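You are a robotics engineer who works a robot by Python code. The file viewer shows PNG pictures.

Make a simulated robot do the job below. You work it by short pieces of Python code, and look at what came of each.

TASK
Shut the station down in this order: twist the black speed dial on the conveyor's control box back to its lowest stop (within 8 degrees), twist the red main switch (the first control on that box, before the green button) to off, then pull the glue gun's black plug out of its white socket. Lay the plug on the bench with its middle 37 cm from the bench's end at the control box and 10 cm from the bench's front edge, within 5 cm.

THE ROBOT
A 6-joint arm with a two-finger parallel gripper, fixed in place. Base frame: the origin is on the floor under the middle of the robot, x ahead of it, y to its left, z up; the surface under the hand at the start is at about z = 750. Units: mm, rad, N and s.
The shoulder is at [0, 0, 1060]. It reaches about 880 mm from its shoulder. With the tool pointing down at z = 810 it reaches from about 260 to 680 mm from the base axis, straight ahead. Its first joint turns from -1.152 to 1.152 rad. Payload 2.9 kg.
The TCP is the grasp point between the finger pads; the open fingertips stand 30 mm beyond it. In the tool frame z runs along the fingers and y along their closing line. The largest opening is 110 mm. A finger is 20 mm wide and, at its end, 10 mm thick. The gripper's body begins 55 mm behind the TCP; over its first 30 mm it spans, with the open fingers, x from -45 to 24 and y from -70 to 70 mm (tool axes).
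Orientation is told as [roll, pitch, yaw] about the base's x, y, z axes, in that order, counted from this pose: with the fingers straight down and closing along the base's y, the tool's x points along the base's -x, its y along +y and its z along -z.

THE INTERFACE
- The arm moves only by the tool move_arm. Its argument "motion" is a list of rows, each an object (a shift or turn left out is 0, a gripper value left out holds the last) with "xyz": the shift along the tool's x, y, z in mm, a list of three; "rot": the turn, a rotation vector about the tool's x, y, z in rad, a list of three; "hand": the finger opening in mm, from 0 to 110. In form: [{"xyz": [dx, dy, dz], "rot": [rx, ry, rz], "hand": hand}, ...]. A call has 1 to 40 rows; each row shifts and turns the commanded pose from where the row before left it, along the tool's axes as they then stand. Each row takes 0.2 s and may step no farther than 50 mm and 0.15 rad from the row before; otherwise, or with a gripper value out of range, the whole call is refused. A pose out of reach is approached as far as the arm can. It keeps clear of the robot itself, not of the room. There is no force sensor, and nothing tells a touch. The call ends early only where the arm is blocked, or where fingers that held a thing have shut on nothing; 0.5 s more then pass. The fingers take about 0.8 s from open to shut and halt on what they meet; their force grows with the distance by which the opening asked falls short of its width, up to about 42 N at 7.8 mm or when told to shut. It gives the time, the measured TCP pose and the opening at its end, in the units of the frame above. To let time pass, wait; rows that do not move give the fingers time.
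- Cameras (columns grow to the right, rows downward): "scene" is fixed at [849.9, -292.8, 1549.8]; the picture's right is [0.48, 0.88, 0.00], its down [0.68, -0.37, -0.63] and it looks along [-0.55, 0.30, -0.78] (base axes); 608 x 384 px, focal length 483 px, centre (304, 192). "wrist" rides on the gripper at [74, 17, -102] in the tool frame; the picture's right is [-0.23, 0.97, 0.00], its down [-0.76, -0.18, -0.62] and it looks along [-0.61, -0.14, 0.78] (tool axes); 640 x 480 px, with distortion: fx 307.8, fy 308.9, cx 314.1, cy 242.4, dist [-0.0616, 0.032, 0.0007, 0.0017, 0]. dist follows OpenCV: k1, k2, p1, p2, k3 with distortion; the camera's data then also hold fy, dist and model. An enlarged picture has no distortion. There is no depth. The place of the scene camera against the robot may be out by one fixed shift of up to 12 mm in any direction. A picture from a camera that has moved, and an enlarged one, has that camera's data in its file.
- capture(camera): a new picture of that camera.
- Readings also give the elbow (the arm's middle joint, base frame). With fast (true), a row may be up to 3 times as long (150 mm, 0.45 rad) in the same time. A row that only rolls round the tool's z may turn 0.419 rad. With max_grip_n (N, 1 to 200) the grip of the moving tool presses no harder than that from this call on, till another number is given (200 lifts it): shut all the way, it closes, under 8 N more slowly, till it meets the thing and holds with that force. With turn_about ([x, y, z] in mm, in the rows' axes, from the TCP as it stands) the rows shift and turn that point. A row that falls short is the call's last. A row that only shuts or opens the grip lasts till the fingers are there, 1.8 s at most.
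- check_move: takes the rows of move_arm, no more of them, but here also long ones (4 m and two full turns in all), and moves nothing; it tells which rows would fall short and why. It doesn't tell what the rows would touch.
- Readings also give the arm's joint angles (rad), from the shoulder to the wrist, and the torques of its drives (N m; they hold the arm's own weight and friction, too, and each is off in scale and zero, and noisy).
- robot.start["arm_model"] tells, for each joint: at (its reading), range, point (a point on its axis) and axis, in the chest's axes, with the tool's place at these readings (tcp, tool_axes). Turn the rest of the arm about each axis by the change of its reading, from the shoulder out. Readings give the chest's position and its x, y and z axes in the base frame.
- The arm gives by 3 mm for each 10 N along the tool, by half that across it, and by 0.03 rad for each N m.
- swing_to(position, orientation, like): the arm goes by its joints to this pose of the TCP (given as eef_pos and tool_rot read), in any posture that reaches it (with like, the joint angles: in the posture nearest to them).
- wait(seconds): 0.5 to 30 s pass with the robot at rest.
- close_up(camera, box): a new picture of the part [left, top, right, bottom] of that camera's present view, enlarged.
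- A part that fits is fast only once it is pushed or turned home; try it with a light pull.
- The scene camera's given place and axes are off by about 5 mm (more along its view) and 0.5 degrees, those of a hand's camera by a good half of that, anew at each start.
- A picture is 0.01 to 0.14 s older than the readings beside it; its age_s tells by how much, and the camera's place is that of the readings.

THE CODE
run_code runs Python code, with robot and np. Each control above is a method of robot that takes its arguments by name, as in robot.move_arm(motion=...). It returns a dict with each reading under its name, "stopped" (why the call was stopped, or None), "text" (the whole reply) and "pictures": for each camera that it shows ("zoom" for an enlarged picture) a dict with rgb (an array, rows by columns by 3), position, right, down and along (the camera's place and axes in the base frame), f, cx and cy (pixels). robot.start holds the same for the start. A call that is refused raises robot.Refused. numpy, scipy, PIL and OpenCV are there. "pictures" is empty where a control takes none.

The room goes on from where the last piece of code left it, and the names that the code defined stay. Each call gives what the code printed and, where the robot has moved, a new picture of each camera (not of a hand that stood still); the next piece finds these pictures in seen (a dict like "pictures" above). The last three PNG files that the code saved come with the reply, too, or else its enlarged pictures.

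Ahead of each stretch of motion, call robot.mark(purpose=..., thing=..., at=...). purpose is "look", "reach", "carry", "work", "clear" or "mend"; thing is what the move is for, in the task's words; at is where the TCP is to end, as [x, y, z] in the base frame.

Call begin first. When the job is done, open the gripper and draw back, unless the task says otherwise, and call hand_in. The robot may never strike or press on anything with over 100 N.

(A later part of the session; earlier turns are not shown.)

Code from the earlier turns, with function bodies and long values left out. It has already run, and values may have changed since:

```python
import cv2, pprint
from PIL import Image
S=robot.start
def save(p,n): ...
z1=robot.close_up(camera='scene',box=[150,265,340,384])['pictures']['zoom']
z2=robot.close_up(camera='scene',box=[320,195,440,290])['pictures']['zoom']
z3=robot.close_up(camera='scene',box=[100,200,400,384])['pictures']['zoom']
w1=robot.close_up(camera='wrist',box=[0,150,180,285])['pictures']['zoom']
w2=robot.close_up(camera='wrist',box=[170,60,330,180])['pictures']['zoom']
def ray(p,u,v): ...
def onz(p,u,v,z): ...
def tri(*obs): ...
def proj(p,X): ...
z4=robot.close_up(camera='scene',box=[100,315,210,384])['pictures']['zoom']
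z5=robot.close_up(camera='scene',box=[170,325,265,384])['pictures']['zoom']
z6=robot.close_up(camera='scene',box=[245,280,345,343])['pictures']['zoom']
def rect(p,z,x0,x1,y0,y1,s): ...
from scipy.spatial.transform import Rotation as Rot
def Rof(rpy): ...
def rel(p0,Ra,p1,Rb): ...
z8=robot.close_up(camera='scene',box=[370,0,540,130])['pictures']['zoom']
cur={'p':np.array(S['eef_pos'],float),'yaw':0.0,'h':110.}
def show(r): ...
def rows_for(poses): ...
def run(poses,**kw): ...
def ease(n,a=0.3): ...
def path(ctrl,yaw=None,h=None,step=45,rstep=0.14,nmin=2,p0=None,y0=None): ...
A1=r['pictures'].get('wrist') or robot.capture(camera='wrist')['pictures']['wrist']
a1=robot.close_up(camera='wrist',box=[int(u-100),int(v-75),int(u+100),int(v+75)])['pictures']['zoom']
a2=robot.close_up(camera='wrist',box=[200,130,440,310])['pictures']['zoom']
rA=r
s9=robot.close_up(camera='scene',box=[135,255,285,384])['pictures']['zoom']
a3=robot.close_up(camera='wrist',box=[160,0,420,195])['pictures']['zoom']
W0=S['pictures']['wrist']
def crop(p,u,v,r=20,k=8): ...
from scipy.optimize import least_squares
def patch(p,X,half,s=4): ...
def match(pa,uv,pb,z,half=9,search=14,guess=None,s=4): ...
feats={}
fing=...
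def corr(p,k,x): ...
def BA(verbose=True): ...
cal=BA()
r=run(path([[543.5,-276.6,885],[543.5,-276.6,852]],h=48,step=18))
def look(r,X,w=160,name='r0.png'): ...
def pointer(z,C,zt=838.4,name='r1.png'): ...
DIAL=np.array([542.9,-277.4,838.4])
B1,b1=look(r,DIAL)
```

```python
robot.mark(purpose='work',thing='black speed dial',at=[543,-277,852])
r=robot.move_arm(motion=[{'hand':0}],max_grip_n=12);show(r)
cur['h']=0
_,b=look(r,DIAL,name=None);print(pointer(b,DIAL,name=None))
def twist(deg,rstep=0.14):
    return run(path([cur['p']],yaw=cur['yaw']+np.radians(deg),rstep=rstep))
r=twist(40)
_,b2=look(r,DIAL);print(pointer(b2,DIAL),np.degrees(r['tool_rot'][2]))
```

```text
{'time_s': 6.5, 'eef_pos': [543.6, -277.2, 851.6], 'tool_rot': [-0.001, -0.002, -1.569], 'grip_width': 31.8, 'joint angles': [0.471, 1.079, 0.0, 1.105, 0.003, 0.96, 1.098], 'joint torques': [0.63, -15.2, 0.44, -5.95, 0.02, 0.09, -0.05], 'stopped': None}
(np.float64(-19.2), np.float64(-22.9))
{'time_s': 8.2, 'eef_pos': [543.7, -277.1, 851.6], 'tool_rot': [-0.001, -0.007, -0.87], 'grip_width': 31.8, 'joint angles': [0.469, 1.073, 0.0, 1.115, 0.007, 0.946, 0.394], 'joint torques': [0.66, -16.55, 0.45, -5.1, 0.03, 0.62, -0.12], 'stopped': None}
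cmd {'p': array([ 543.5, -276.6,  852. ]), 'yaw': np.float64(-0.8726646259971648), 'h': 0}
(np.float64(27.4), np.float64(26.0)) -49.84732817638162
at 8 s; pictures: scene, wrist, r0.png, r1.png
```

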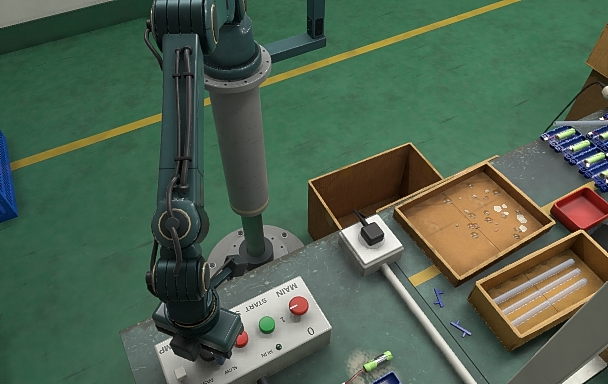

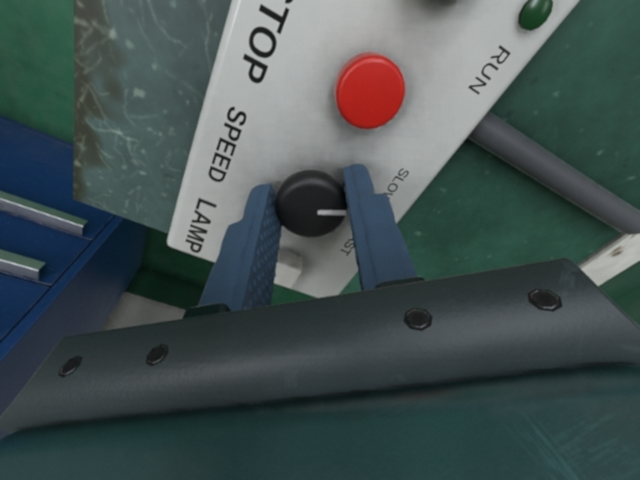

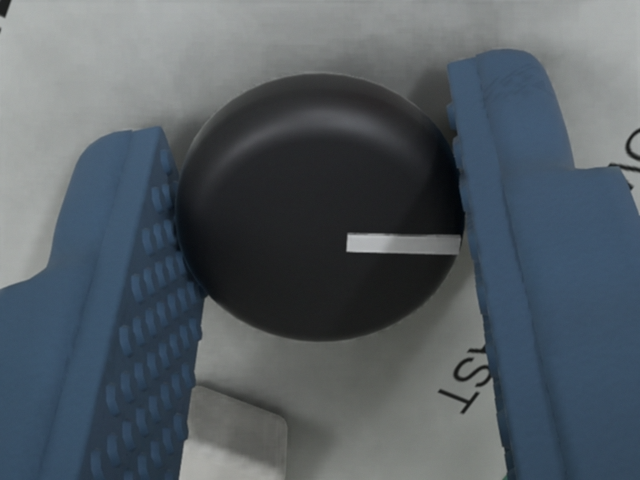

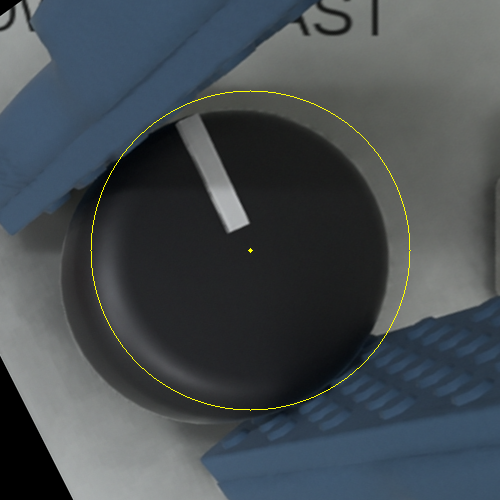

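```python
def pointer(z,C,zt=838.4,name='r1.png'):
    q=corr(z,'w',cal);s=10;H=25
    im=rect(q,zt,C[0]-H,C[0]+H,C[1]-H,C[1]+H,s)
    ii,jj=np.mgrid[:im.shape[0],:im.shape[1]];X=C[0]+H-ii/s;Y=C[1]+H-jj/s
    ins=np.hypot(X-C[0],Y-C[1])<12.5;g=im.min(-1).astype(float)
    th=(np.median(g[ins])+np.percentile(g[ins],99))/2
    m=(g>th)&ins
    n,lab,st,_=cv2.connectedComponentsWithStats(m.astype(np.uint8))
    if name:
        o=im.copy();cv2.circle(o,(H*s,H*s),16*s,(255,255,0),1);cv2.circle(o,(H*s,H*s),2,(255,255,0),-1);Image.fromarray(o).save(name)
    k=1+np.argmax([(g[lab==i]-th).sum() for i in range(1,n)])
    m=lab==k;P=np.stack([X[m],Y[m]],1);c=P.mean(0);d=np.linalg.svd(P-c,full_matrices=False)[2][0]
    if d@(c-C[:2])<0:d=-d
    return float(round(np.degrees(np.arctan2(d[1],d[0])),1)),float(round(np.degrees(np.arctan2(*(c-C[:2])[::-1])),1))
print(pointer(b1,DIAL),pointer(b,DIAL),pointer(b2,DIAL))
last=pointer(b2,DIAL)[0]
for i in range(4):
    r=run(path([[544.2,-276.6,852]],yaw=cur['yaw']+np.radians(24)))
    _,b3=look(r,DIAL);a=pointer(b3,DIAL);print(a,np.degrees(r['tool_rot'][2]))
    if r['stopped'] or abs(a[0]-last-24)>3 or abs(r['joint torques'][6])>0.3: break
    last=a[0]
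```

```text
(-15.0, -19.7) (-15.0, -19.5) (24.8, 25.5)
{'time_s': 9.4, 'eef_pos': [543.5, -276.8, 851.7], 'tool_rot': [-0.004, 0.001, -0.462], 'grip_width': 31.9, 'joint angles': [0.469, 1.077, 0.0, 1.108, 0.007, 0.958, -0.014], 'joint torques': [-1.22, -16.77, 0.46, -7.14, -0.91, -0.03, -0.44], 'stopped': None}
cmd {'p': array([ 544.2, -276.6,  852. ]), 'yaw': np.float64(-0.45378560551852565), 'h': 0}
(44.3, 48.7) -26.470650135044036
at 9 s; pictures: scene, wrist, r0.png, r1.png
```

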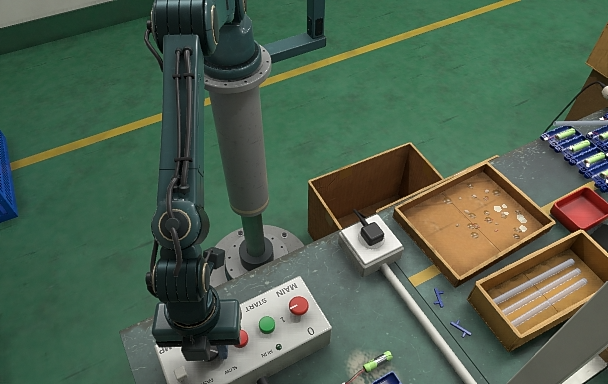

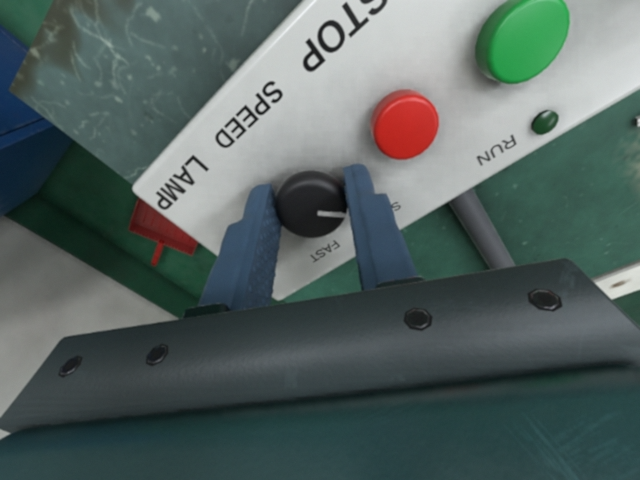

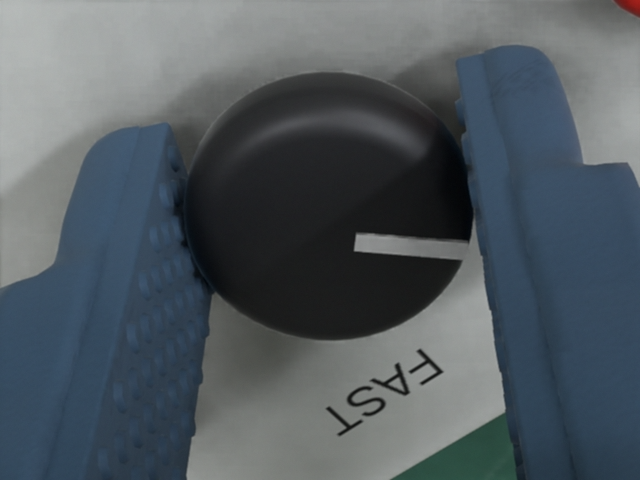

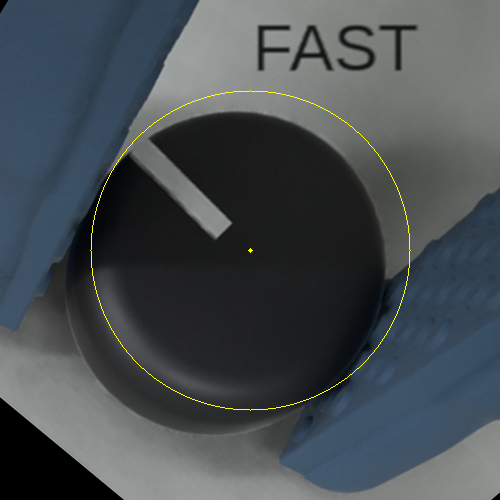

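```python
robot.mark(purpose='clear',thing='black speed dial',at=[544,-277,885])
r=robot.move_arm(motion=[{'hand':48}]);cur['h']=48;show(r)
_,b4=look(r,DIAL,name=None);print(pointer(b4,DIAL,name='r2.png'))
MAIN=np.array([543.4,-123.6,838.4])
robot.mark(purpose='reach',thing='red main switch',at=[543,-124,852])
y=cur['yaw']
ps=[(np.array([544.2,-276.6,860]),y,48),(np.array([544.2,-276.6,876]),y,48)]
ps+=path([[544,-270,915],[544,-130,925],[544,-123.2,886]],yaw=np.radians(-50),h=48,p0=ps[-1][0],step=36)
r=run(ps);rC=r
C1,c1=look(r,MAIN);print(pointer(c1,MAIN))
```

```text
{'time_s': 10.1, 'eef_pos': [544.1, -276.5, 852.1], 'tool_rot': [-0.005, -0.001, -0.452], 'grip_width': 47.9, 'joint angles': [0.468, 1.075, 0.0, 1.107, 0.007, 0.96, -0.021], 'joint torques': [0.7, -15.21, 0.49, -5.92, 0.08, 0.1, -0.11], 'stopped': None}
(44.4, 44.0)
{'time_s': 12.3, 'eef_pos': [542.0, -122.2, 886.5], 'tool_rot': [-0.004, -0.004, -0.87], 'grip_width': 47.9, 'joint angles': [0.218, 0.878, 0.0, 1.414, 0.009, 0.848, 0.648], 'joint torques': [1.11, -13.93, 0.41, -5.31, -0.1, 0.02, -0.12], 'stopped': None}
cmd {'p': array([ 544. , -123.2,  886. ]), 'yaw': np.float64(-0.8726646259971648), 'h': 48}
(-89.6, -102.8)
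at 12 s; pictures: scene, wrist, r2.png, r0.png, r1.png
```

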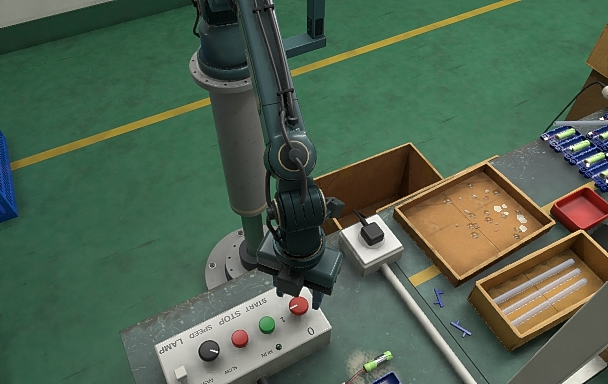

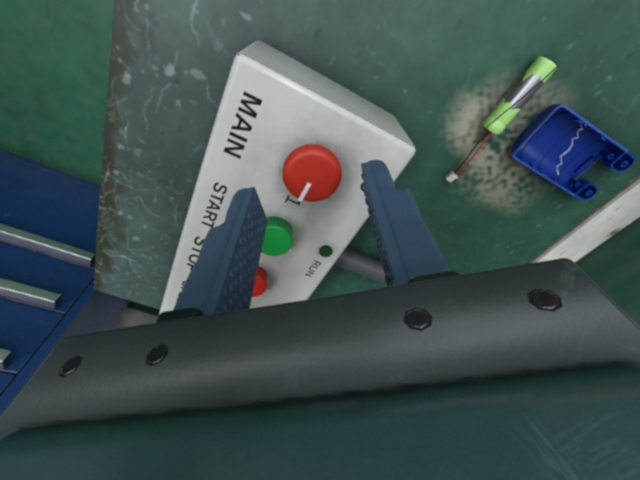

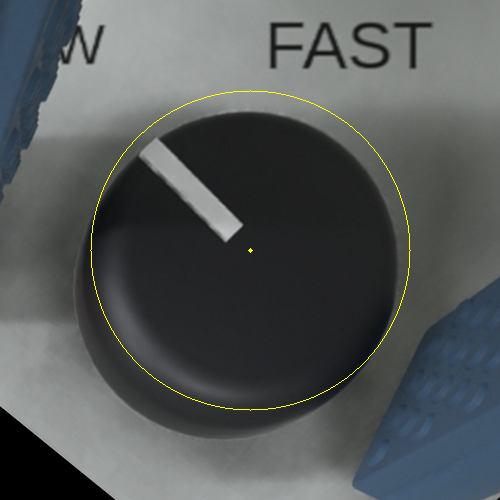

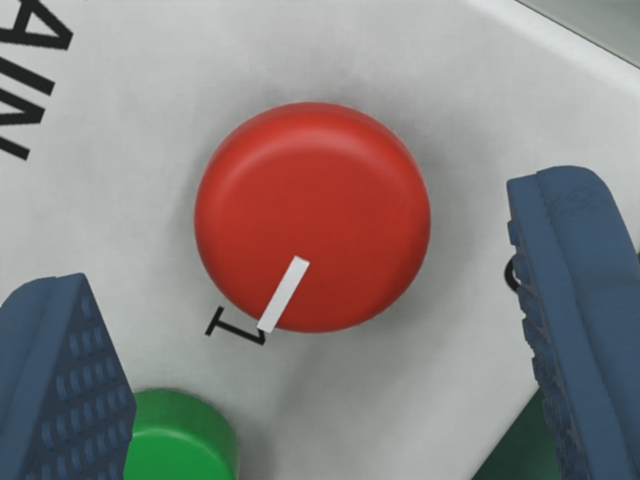

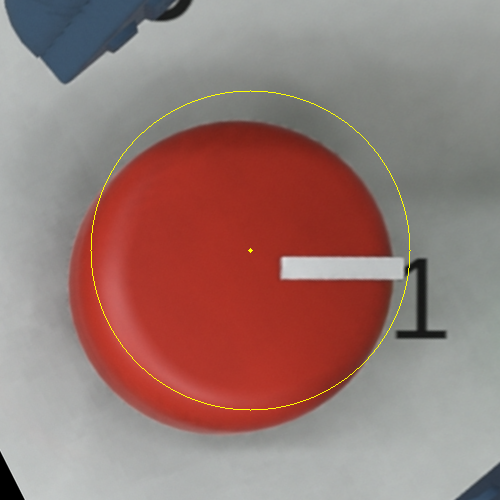

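```python
r=run(path([[543.6,-123.4,852]],step=18))
_,c=look(r,MAIN,name=None);print(pointer(c,MAIN,name='r2.png'))
robot.mark(purpose='work',thing='red main switch',at=[543,-124,852])
r=robot.move_arm(motion=[{'hand':0}],max_grip_n=16);show(r);cur['h']=0
_,c2=look(r,MAIN);print(pointer(c2,MAIN))
```

```text
{'time_s': 13.2, 'eef_pos': [542.7, -122.8, 853.1], 'tool_rot': [-0.004, -0.002, -0.87], 'grip_width': 47.9, 'joint angles': [0.22, 0.939, 0.0, 1.414, 0.007, 0.787, 0.646], 'joint torques': [0.26, -14.08, 0.49, -5.13, 0.06, 0.03, 0.01], 'stopped': None}
cmd {'p': array([ 543.6, -123.4,  852. ]), 'yaw': np.float64(-0.8726646259971648), 'h': 48}
(-89.7, -100.2)
{'time_s': 14.8, 'eef_pos': [542.5, -122.8, 853.1], 'tool_rot': [-0.004, -0.002, -0.87], 'grip_width': 31.5, 'joint angles': [0.22, 0.939, 0.0, 1.414, 0.007, 0.787, 0.646], 'joint torques': [0.48, -14.05, 0.43, -5.49, -0.06, 0.06, -0.05], 'stopped': None}
(-90.0, -100.0)
at 15 s; pictures: scene, wrist, r2.png, r0.png, r1.png
```

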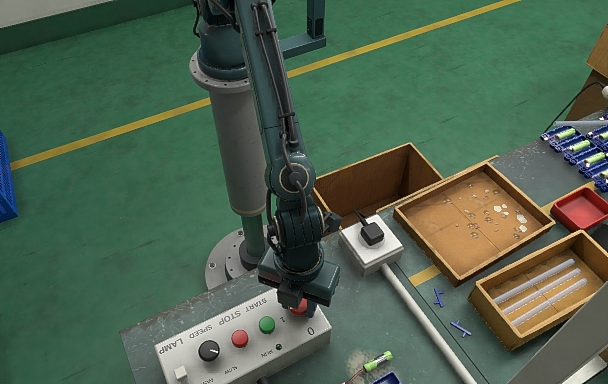

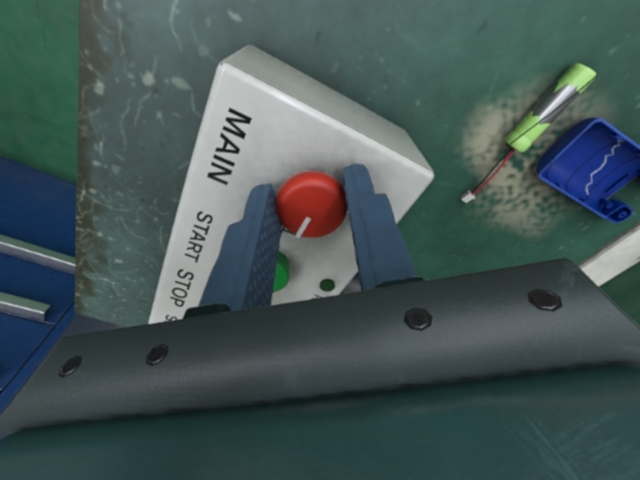

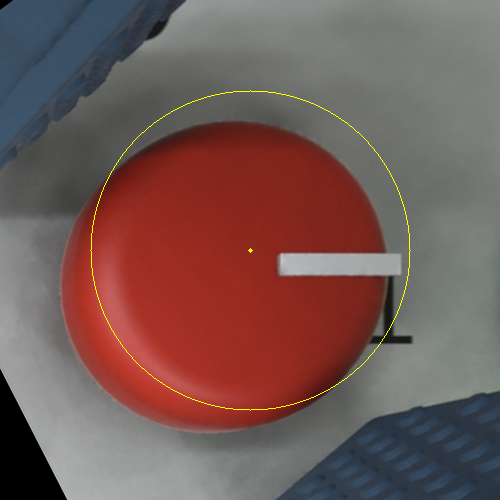

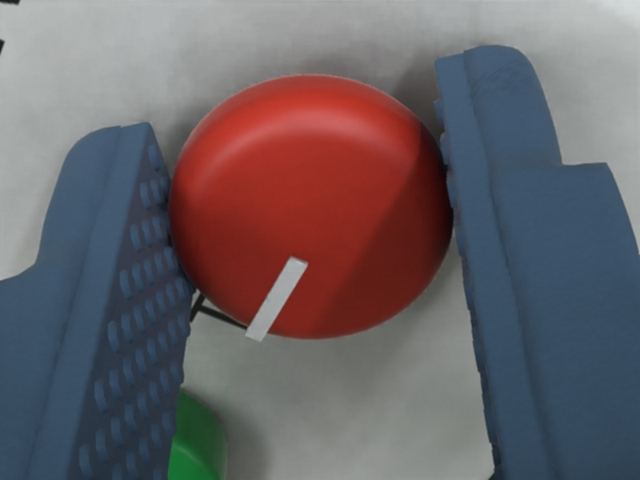

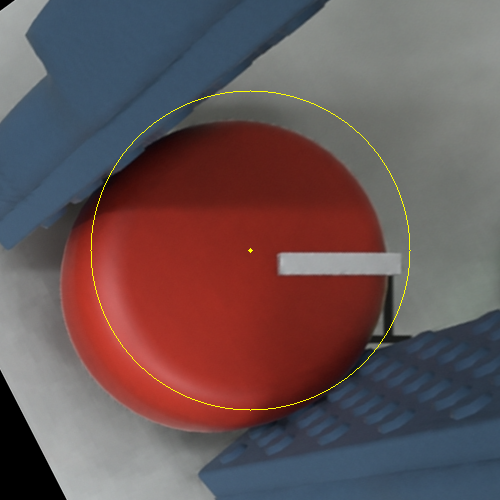

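```python
r=twist(91)
_,c3=look(r,MAIN);print(pointer(c3,MAIN))
```

```text
{'time_s': 18.2, 'eef_pos': [541.9, -125.3, 853.0], 'tool_rot': [0.005, 0.002, 0.713], 'grip_width': 31.4, 'joint angles': [0.227, 0.942, 0.0, 1.407, -0.002, 0.798, -0.937], 'joint torques': [0.03, -14.63, 0.47, -6.64, -0.4, -0.54, -0.3], 'stopped': None}
cmd {'p': array([ 543.6, -123.4,  852. ]), 'yaw': np.float64(0.7155849933176751), 'h': 0}
(-0.0, 7.5)
at 18 s; pictures: scene, wrist, r0.png, r1.png
```

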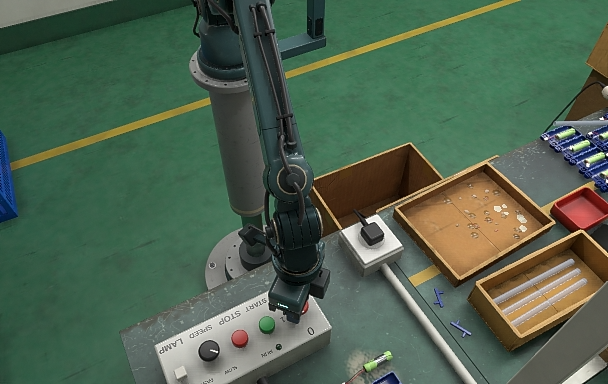

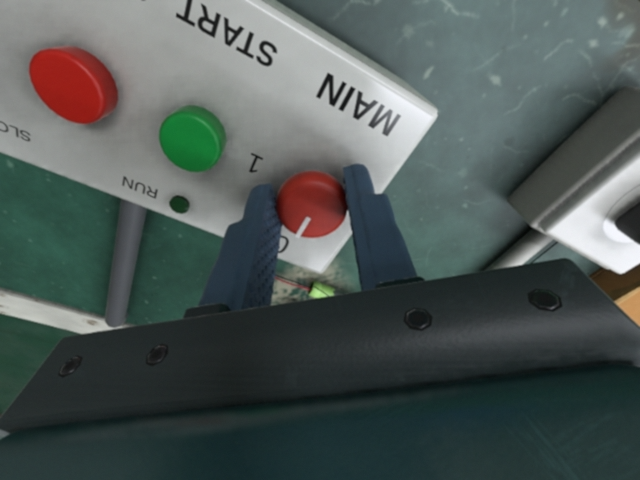

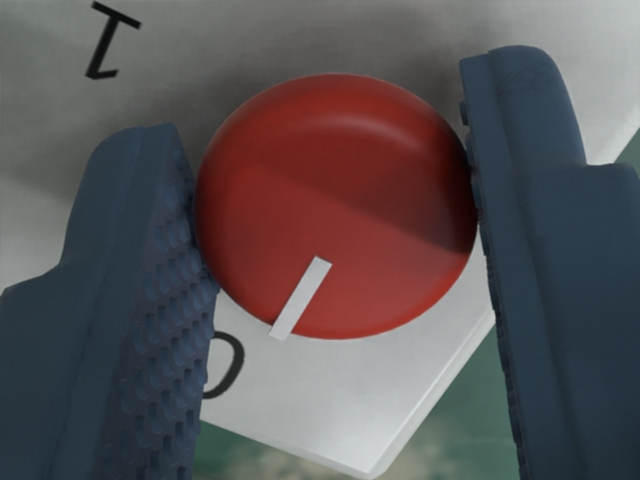

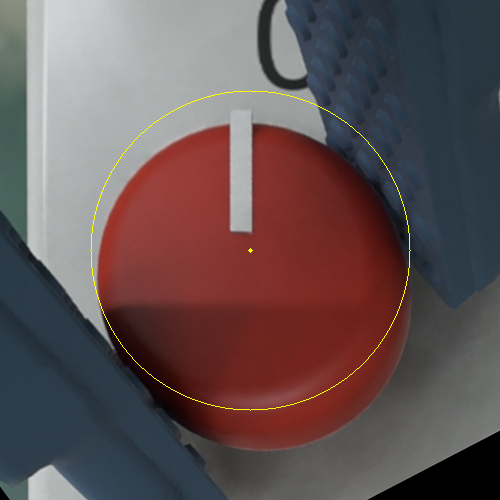

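```python
zc=corr(z2,'s',cal);wc=corr(w2,'w',cal)
Image.fromarray(np.hstack([rect(zc,815,400,520,20,120,5),rect(wc,815,400,520,20,120,5)])).save('r0.png')
print('relief end',tri((zc,231,98),(wc,217,190)),'relief base',tri((zc,247,122),(wc,237,244)))
print('plug bottom corner',onz(zc,265,205,790),onz(zc,318,180,790))
z10=robot.close_up(camera='scene',box=[335,200,436,264])['pictures']['zoom'];save(z10,'r1.png')
q=corr(z4,'s',cal)
for zz in (748,750):print('bench',onz(q,106,94,zz),onz(q,195,384,zz),onz(zc,0,207,zz),onz(wc,0,78,zz))
```

```text
relief end (array([436.5,  70.4, 809.7]), [0.7, 0.7]) relief base (array([452. ,  69.6, 809.8]), [1.2, 1.2])
plug bottom corner [483.412  59.765 790.   ] [483.866  89.012 790.   ]
bench [ 399.371 -401.947  748.   ] [ 499.978 -403.135  748.   ] [402.088 -34.896 748.   ] [399.599  -4.849 748.   ]
bench [ 400.49 -401.65  750.  ] [ 500.847 -402.835  750.   ] [403.199 -35.51  750.   ] [399.46   -3.928 750.   ]
at 18 s; pictures: r0.png, r1.png
```

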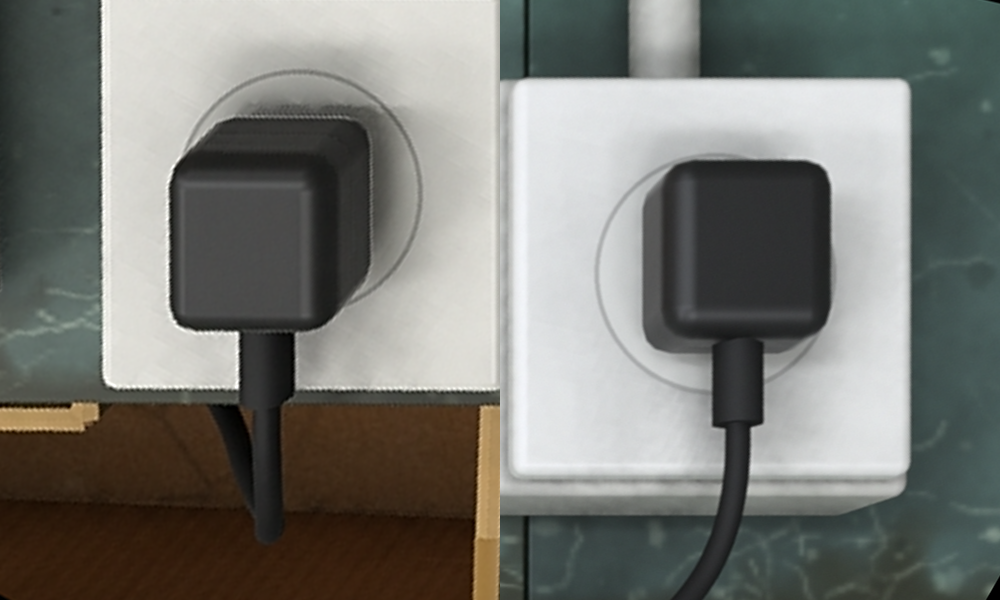

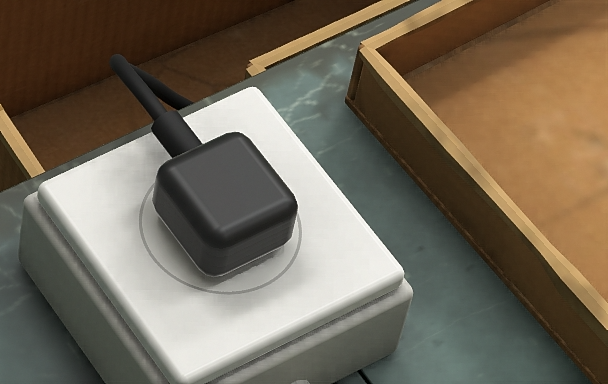

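```python
robot.mark(purpose='clear',thing='red main switch',at=[544,-124,885])
r=robot.move_arm(motion=[{'hand':48}]);cur['h']=48;show(r)
PLUG=np.array([470.3,70.3,815.3])
robot.mark(purpose='reach',thing="glue gun's black plug",at=[470,70,824])
y=cur['yaw']
ps=[(np.array([543.6,-123.4,860]),y,48),(np.array([543.6,-123.4,876]),y,48)]
ps+=path([[542,-118,920],[472,65,925],[470.5,70.3,865]],yaw=0.0,h=54,p0=ps[-1][0],step=40)
r=run(ps);rD=r
D1,d1=look(r,PLUG,w=240)
Image.fromarray(np.hstack([rect(corr(d1,'w',cal),815,410,530,20,120,5),rect(corr(d1,'w',cal),790,410,530,20,120,5)])).save('r1.png')
save(robot.close_up(camera='scene',box=[150,265,340,384])['pictures']['zoom'],'r2.png')
```

```text
{'time_s': 19.1, 'eef_pos': [542.9, -124.5, 852.0], 'tool_rot': [-0.001, -0.002, 0.714], 'grip_width': 47.6, 'joint angles': [0.223, 0.941, 0.0, 1.41, 0.0, 0.789, -0.939], 'joint torques': [0.21, -14.27, 0.48, -5.04, 0.01, 0.02, 0.01], 'stopped': None}
{'time_s': 21.5, 'eef_pos': [471.7, 70.9, 864.6], 'tool_rot': [0.001, 0.005, 0.003], 'grip_width': 53.7, 'joint angles': [-0.148, 0.763, 0.0, 1.77, 0.0, 0.613, 0.145], 'joint torques': [0.57, -12.13, 0.44, -4.84, -0.14, 0.08, -0.11], 'stopped': None}
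cmd {'p': array([470.5,  70.3, 865. ]), 'yaw': np.float64(0.0), 'h': 54}
at 22 s; pictures: scene, wrist, r0.png, r1.png, r2.png
```

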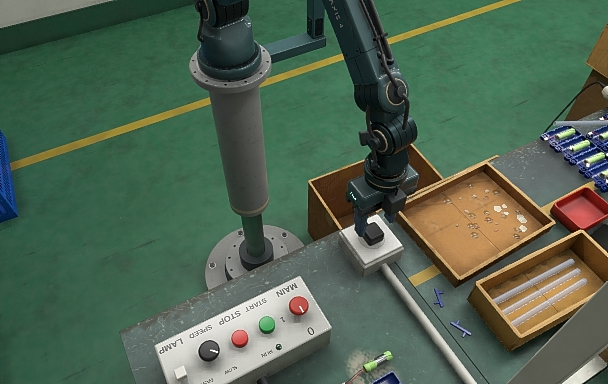

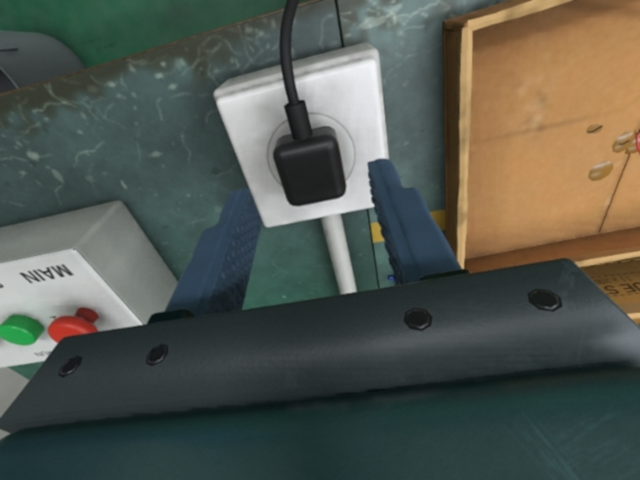

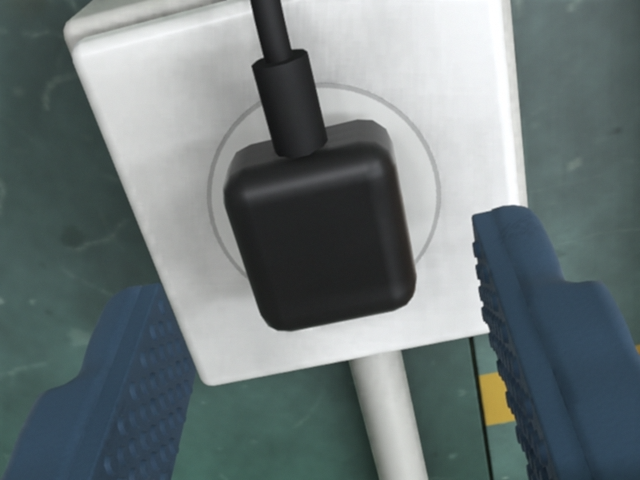

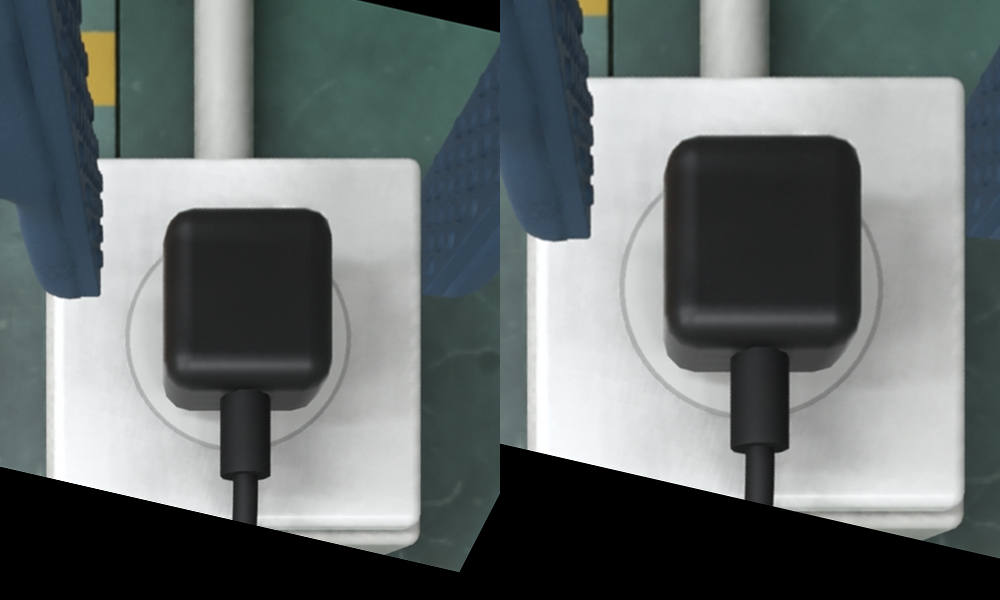

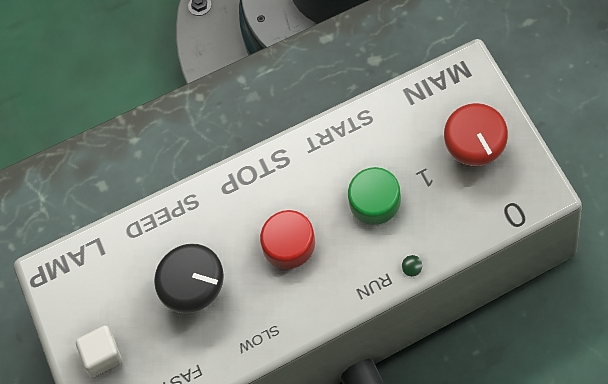

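```python
robot.mark(purpose='reach',thing="glue gun's black plug",at=[470,70,826])
r=run(path([[470.3,70.3,826]],step=18))
r=robot.move_arm(motion=[{'hand':0}],max_grip_n=200);show(r);cur['h']=0
rE=r;E1,e1=look(r,PLUG,w=240)
save(robot.close_up(camera='scene',box=[320,195,440,290])['pictures']['zoom'],'r1.png')
```

```text
{'time_s': 22.5, 'eef_pos': [470.2, 71.2, 825.7], 'tool_rot': [0.001, 0.005, 0.005], 'grip_width': 53.7, 'joint angles': [-0.148, 0.843, 0.0, 1.773, -0.002, 0.531, 0.143], 'joint torques': [1.05, -12.89, 0.4, -4.31, 0.0, 0.12, -0.12], 'stopped': None}
cmd {'p': array([470.3,  70.3, 826. ]), 'yaw': np.float64(0.0), 'h': 54}
{'time_s': 23.7, 'eef_pos': [470.3, 70.8, 826.2], 'tool_rot': [0.0, 0.004, 0.0], 'grip_width': 32.8, 'joint angles': [-0.148, 0.841, 0.0, 1.773, 0.0, 0.531, 0.147], 'joint torques': [0.49, -12.47, 0.48, -4.24, -0.05, 0.05, -0.01], 'stopped': None}
at 24 s; pictures: scene, wrist, r0.png, r1.png
```

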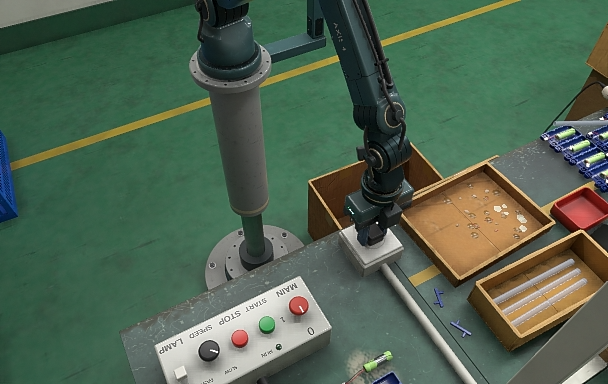

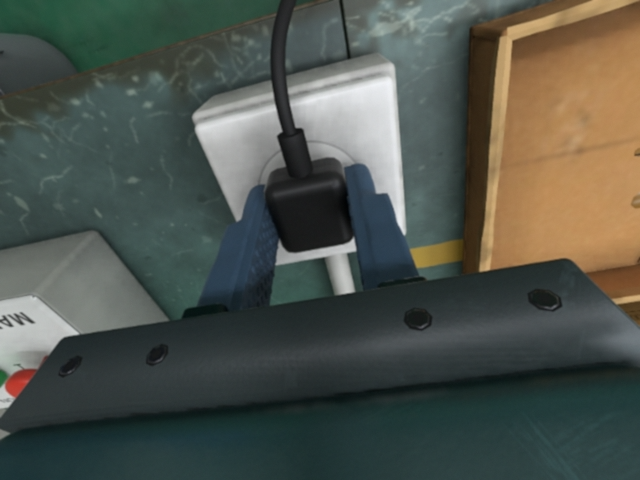

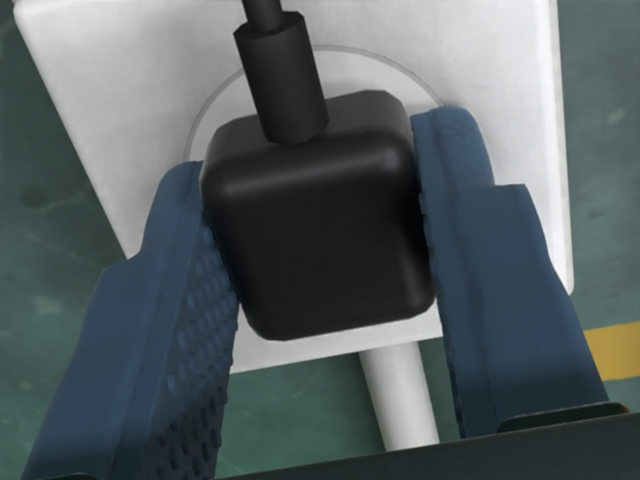

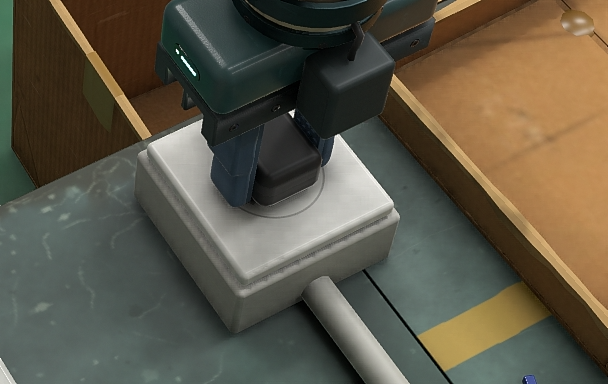

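```python
robot.mark(purpose='work',thing="glue gun's black plug",at=[470,70,871])
r=run([(np.array([470.3,70.3,826+d]),0.0,None) for d in (3,7,12,17,23,30,38,45)])
rF=r;F1,f1=look(r,PLUG+[0,0,35],w=240)
f2=robot.close_up(camera='scene',box=[325,195,426,259])['pictures']['zoom'];save(f2,'r1.png')
```

```text
{'time_s': 25.7, 'eef_pos': [469.1, 69.3, 872.5], 'tool_rot': [0.001, -0.002, 0.001], 'grip_width': 32.8, 'joint angles': [-0.148, 0.738, 0.0, 1.784, 0.0, 0.616, 0.148], 'joint torques': [-0.05, -12.38, 0.52, -5.13, 0.01, 0.16, 0.0], 'stopped': None}
cmd {'p': array([470.3,  70.3, 871. ]), 'yaw': 0.0, 'h': 0}
at 26 s; pictures: scene, wrist, r0.png, r1.png
```

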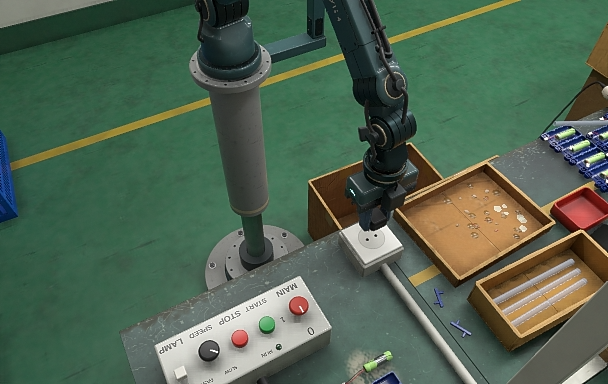

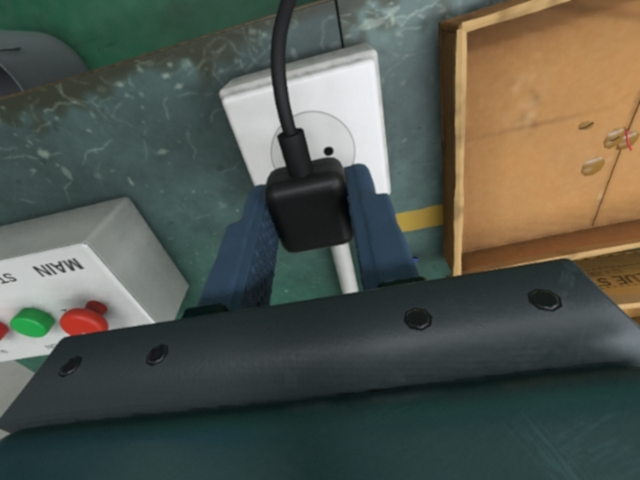

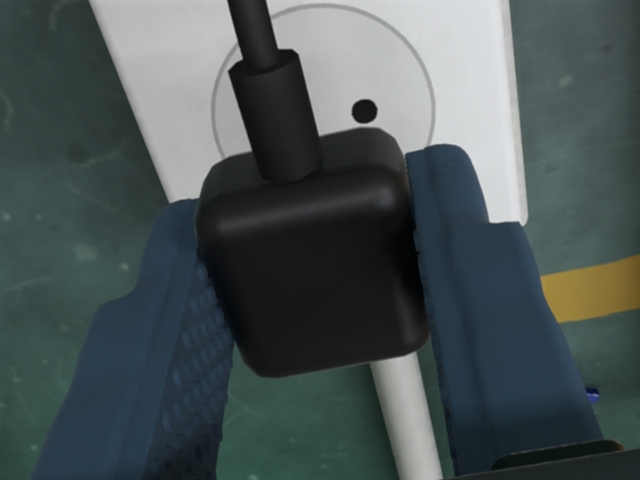

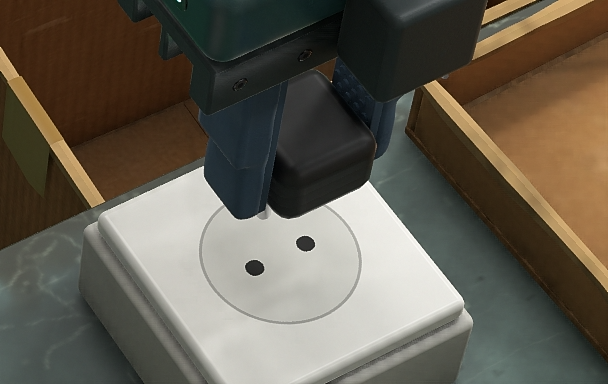

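```python
fc=corr(f2,'s',cal)
print('holes',tri((fc,306,243.5),(corr(f1,'w',cal),364,111)))
for zz in (790,792): print(onz(fc,254.5,268,zz),onz(fc,306,243.5,zz))
h=onz(fc,254.5,268,791.5)
for zz in (815,818,821,824,827): print(zz,proj(fc,[h[0],h[1],zz]))
print('bottom corner now',[ (zz,onz(fc,289,218,zz).round(1)) for zz in (835,837,839)], 'before',onz(corr(z10,'s',cal),215,276,791.5))
# bench height from wrist views
for pa,uv in ((F1,(200,107)),(F1,(97,119)),(F1,(150,140)),(F1,(75,175))):
    pa_=corr(pa,'w',cal)
    for pb in (corr(z3,'s',cal),corr(E1,'w',cal),corr(W0,'w',cal)):
        q,mx=match(pa_,uv,pb,750,half=14,search=8)
        print(uv,round(mx,2),tri((pa_,*uv),(pb,*q)))
Image.fromarray(rect(corr(F1,'w',cal),750,380,620,-160,140,3)).save('r0.png')
save(robot.close_up(camera='scene',box=[300,160,460,260])['pictures']['zoom'],'r1.png')
save(robot.close_up(camera='scene',box=[470,60,608,200])['pictures']['zoom'],'r2.png')
for th in (-0.7,0.7):
    Rb=Rof([0,th,0]);print(th,Rb[:,2],robot.check_move(motion=[rel(cur['p'],Rof([0,0,0]),[500,-32,790],Rb)])['text'])
```

```text
holes (array([471.5,  79.7, 793.7]), [0.1, 0.1])
[469.42   62.117 790.   ] [469.566  81.438 790.   ]
[470.417  61.216 792.   ] [470.563  80.486 792.   ]
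815 [262.177 225.891]
818 [263.191 220.384]
821 [264.21  214.847]
824 [265.235 209.281]
827 [266.265 203.686]
bottom corner now [(835, array([482. ,  60.7, 835. ])), (837, array([483. ,  59.7, 837. ])), (839, array([484. ,  58.8, 839. ]))] before [484.945  59.252 791.5  ]
(200, 107) 0.93 (array([437.4,  -2.6, 748.3]), [0.2, 0.2])
(200, 107) 0.87 (array([431.3,  14.4, 789.7]), [1.1, 1.1])
(200, 107) 0.79 (array([427. ,  22.5, 810.8]), [0.2, 0.2])
(97, 119) 0.87 (array([426.5, -78.4, 749.2]), [0.3, 0.3])
(97, 119) 0.99 (array([426.1, -78. , 749.9]), [0.1, 0.1])
(97, 119) 0.78 (array([425.6, -75.6, 753.1]), [0.3, 0.3])
(150, 140) 0.94 (array([449.6, -49.2, 749.1]), [0.2, 0.2])
(150, 140) 0.99 (array([449.2, -49.1, 749.6]), [0.1, 0.1])
(150, 140) 0.92 (array([446.3, -40.8, 763. ]), [0.0, 0.0])
(75, 175) 0.15 (array([ 462.8, -128.3,  743.8]), [2.0, 2.0])
(75, 175) 0.96 (array([ 459.7, -123.8,  750.3]), [0.1, 0.1])
(75, 175) 0.98 (array([ 458.6, -120.6,  753.6]), [0.1, 0.1])
-0.7 [ 0.644  0.    -0.765] every row is in reach
0.7 [-0.644  0.    -0.765] would fall short: row 1 (row 1: the arm can't take that pose from this posture; short by 6.0 mm and 0.035 rad; another posture of the arm reaches the last pose)
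at 26 s; pictures: scene, wrist, r0.png, r1.png, r2.png
```

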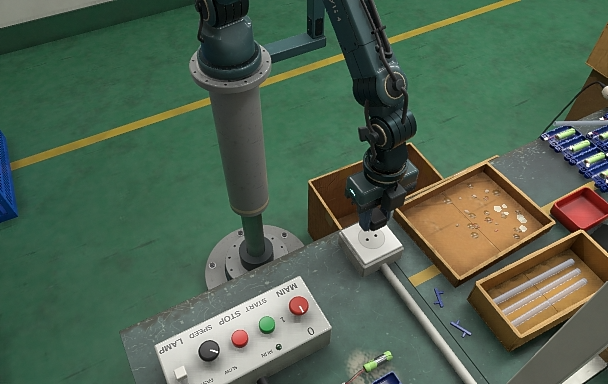

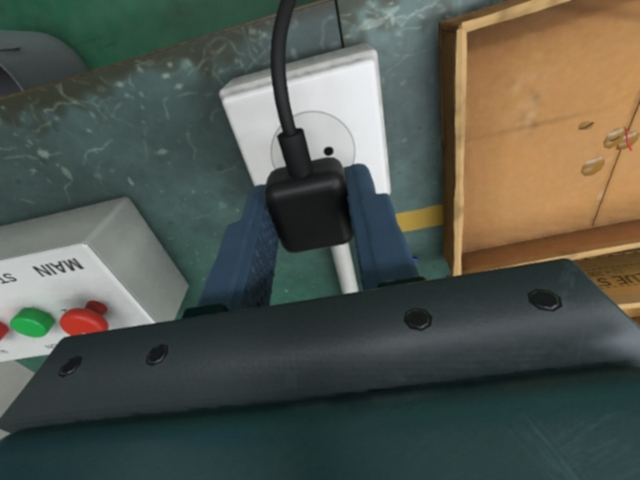

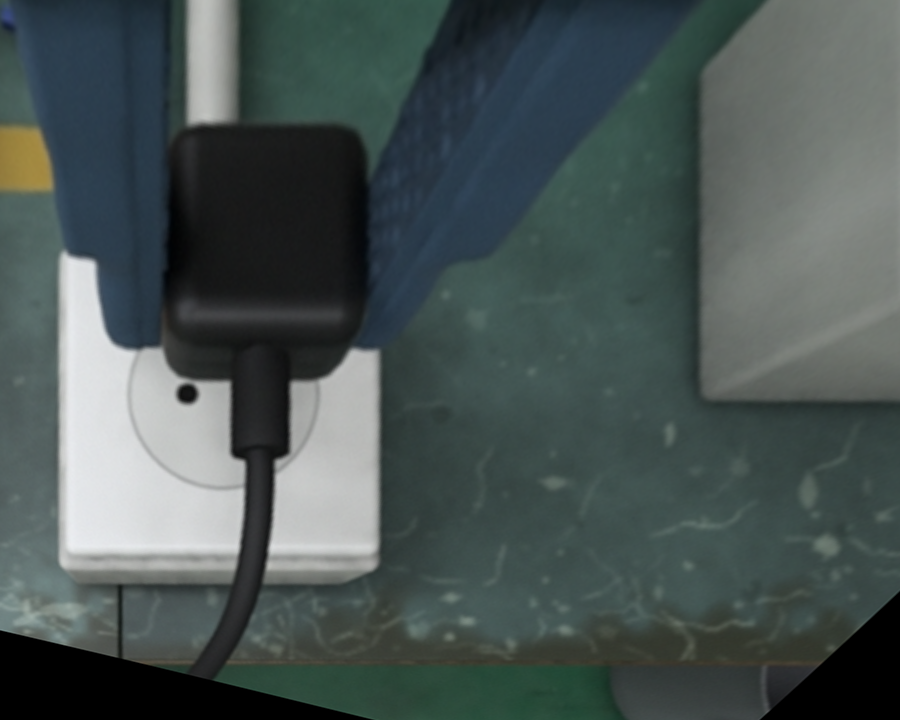

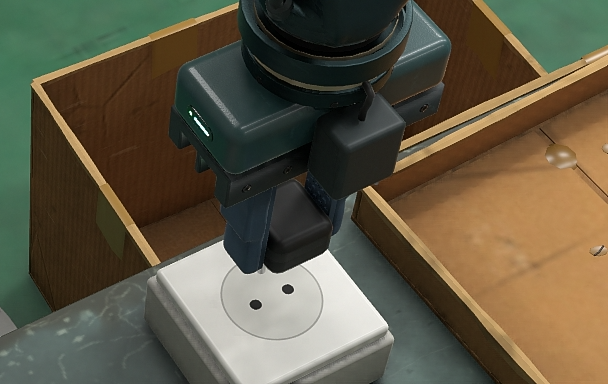

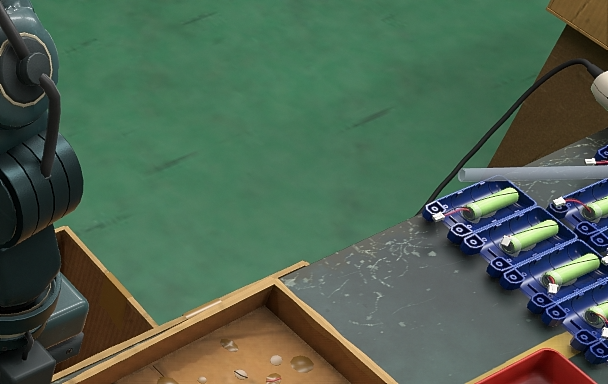

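```python
Ac=corr(A1,'w',cal);print('bench end by wrist',onz(Ac,440,211,749.5),onz(Ac,620,177,749.5),onz(corr(a2,'w',cal),250,283,749.5))
# from here on the angle kept in cur['yaw'] is the pitch (yaw stays 0)
def rows_for(poses):
    p=cur['p'].copy();y=cur['yaw'];rows=[]
    for q,yy,h in poses:
        r=rel(p,Rof([0,y,0]),q,Rof([0,yy,0]))
        if h is not None: r['hand']=float(h)
        rows.append(r);p=np.array(q,float);y=yy
    return rows
th=np.radians(-44)
ps=path([[472,0,876],[484,-32,872],[484,-32,794]],yaw=th,step=24,rstep=0.12)+[(np.array([484,-32,790.5]),th,None),(np.array([484,-32,789]),th,None)]
for q,a,_ in ps:
    R=Rof([0,a,0]);print(q.round(0),round(np.degrees(a)),'pin',(q+R@[0,10,52]).round(0),'finger',(q+R@[10,30,30]).round(0),'body',(q+R@[24,70,-55]).round(0),'cam',(q+R@[74,17,-102]).round(0))
ck=robot.check_move(motion=rows_for(ps))['text'];print(ck)
if 'every row is in reach' in ck:
    robot.mark(purpose='carry',thing="glue gun's black plug",at=[484,-32,789])
    r=run(ps);rG=r
    G1,g1=look(r,[499,-32,773],w=240)
    g2=robot.close_up(camera='scene',box=[280,235,400,311])['pictures']['zoom'];save(g2,'r1.png')
```

```text
bench end by wrist [ 643.297 -403.142  749.5  ] [ 806.582 -402.566  749.5  ] [ 494.055 -399.777  749.5  ]
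[471.  63. 872.] -2 pin [472.  73. 820.] finger [462.  93. 841.] body [445. 133. 926.] cam [393.  80. 971.]
[471.  47. 872.] -7 pin [477.  57. 821.] finger [465.  77. 841.] body [441. 117. 924.] cam [386.  64. 965.]
[473.  25. 872.] -13 pin [484.  35. 821.] finger [470.  55. 841.] body [438.  95. 920.] cam [379.  42. 955.]
[476.   4. 868.] -19 pin [493.  14. 819.] finger [476.  34. 837.] body [435.  74. 913.] cam [373.  21. 941.]
[479. -15. 857.] -25 pin [502.  -5. 810.] finger [483.  15. 826.] body [434.  55. 897.] cam [369.   2. 918.]
[482. -26. 838.] -31 pin [509. -16. 794.] finger [489.   4. 808.] body [433.  44. 873.] cam [366.  -9. 887.]
[484. -31. 817.] -38 pin [515. -21. 776.] finger [494.  -1. 787.] body [431.  39. 846.] cam [363. -14. 853.]
[484. -32. 801.] -42 pin [519. -22. 763.] finger [497.  -2. 772.] body [429.  38. 826.] cam [361. -15. 828.]
[484. -32. 794.] -44 pin [520. -22. 757.] finger [498.  -2. 765.] body [429.  38. 817.] cam [360. -15. 816.]
[484. -32. 790.] -44 pin [520. -22. 753.] finger [498.  -2. 762.] body [429.  38. 813.] cam [360. -15. 812.]
[484 -32 789] -44 pin [520. -22. 752.] finger [498.  -2. 760.] body [429.  38. 812.] cam [360. -15. 811.]
every row is in reach
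{'time_s': 28.2, 'eef_pos': [483.7, -32.6, 790.3], 'tool_rot': [-0.003, -0.77, 0.002], 'grip_width': 32.8, 'joint angles': [0.112, 0.956, 0.0, 2.185, -0.108, -0.763, -0.157], 'joint torques': [0.26, -8.83, 0.41, -0.38, -0.15, 0.17, -0.06], 'stopped': None}
cmd {'p': array([484., -32., 789.]), 'yaw': np.float64(-0.767944870877505), 'h': 0}
at 29 s; pictures: scene, wrist, r0.png, r1.png
```

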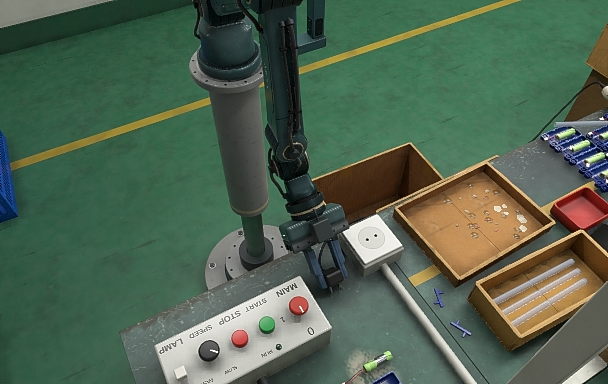

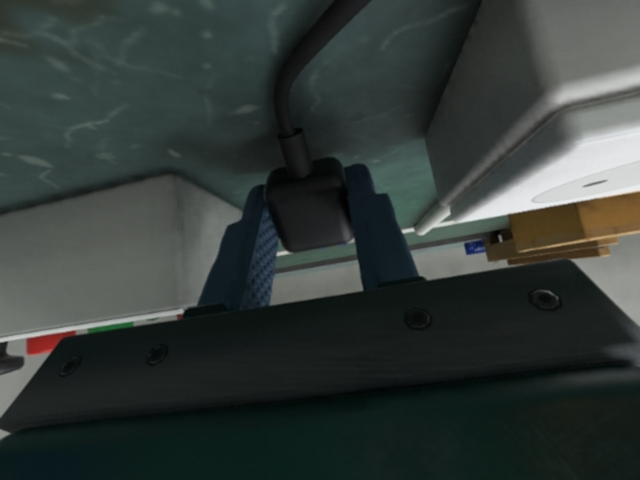

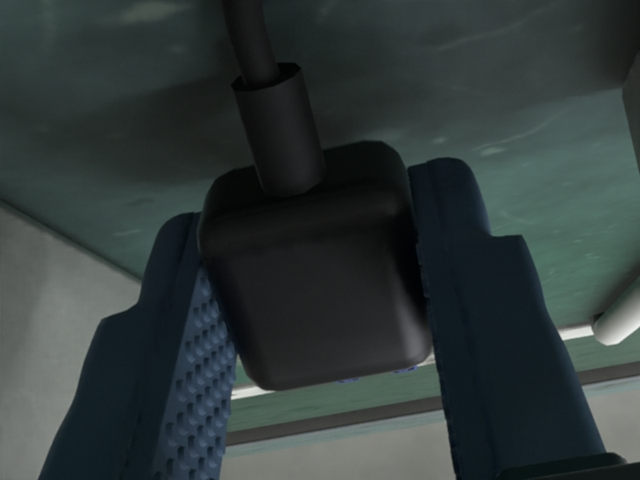

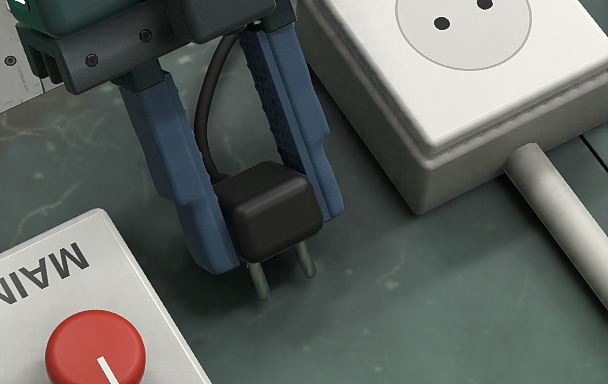

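```python
robot.mark(purpose='clear',thing="glue gun's black plug",at=[430,-32,930])
r=robot.move_arm(motion=[{'hand':52}]);cur['h']=52;show(r)
save(robot.close_up(camera='scene',box=[280,235,400,311])['pictures']['zoom'],'r1.png')
```

```text
{'time_s': 29.3, 'eef_pos': [482.9, -31.1, 789.2], 'tool_rot': [-0.002, -0.768, 0.004], 'grip_width': 52.0, 'joint angles': [0.112, 0.963, 0.0, 2.187, -0.108, -0.77, -0.157], 'joint torques': [0.55, -11.33, 0.52, -2.09, -0.26, -0.56, -0.03], 'stopped': None}
at 30 s; pictures: scene, wrist, r1.png
```

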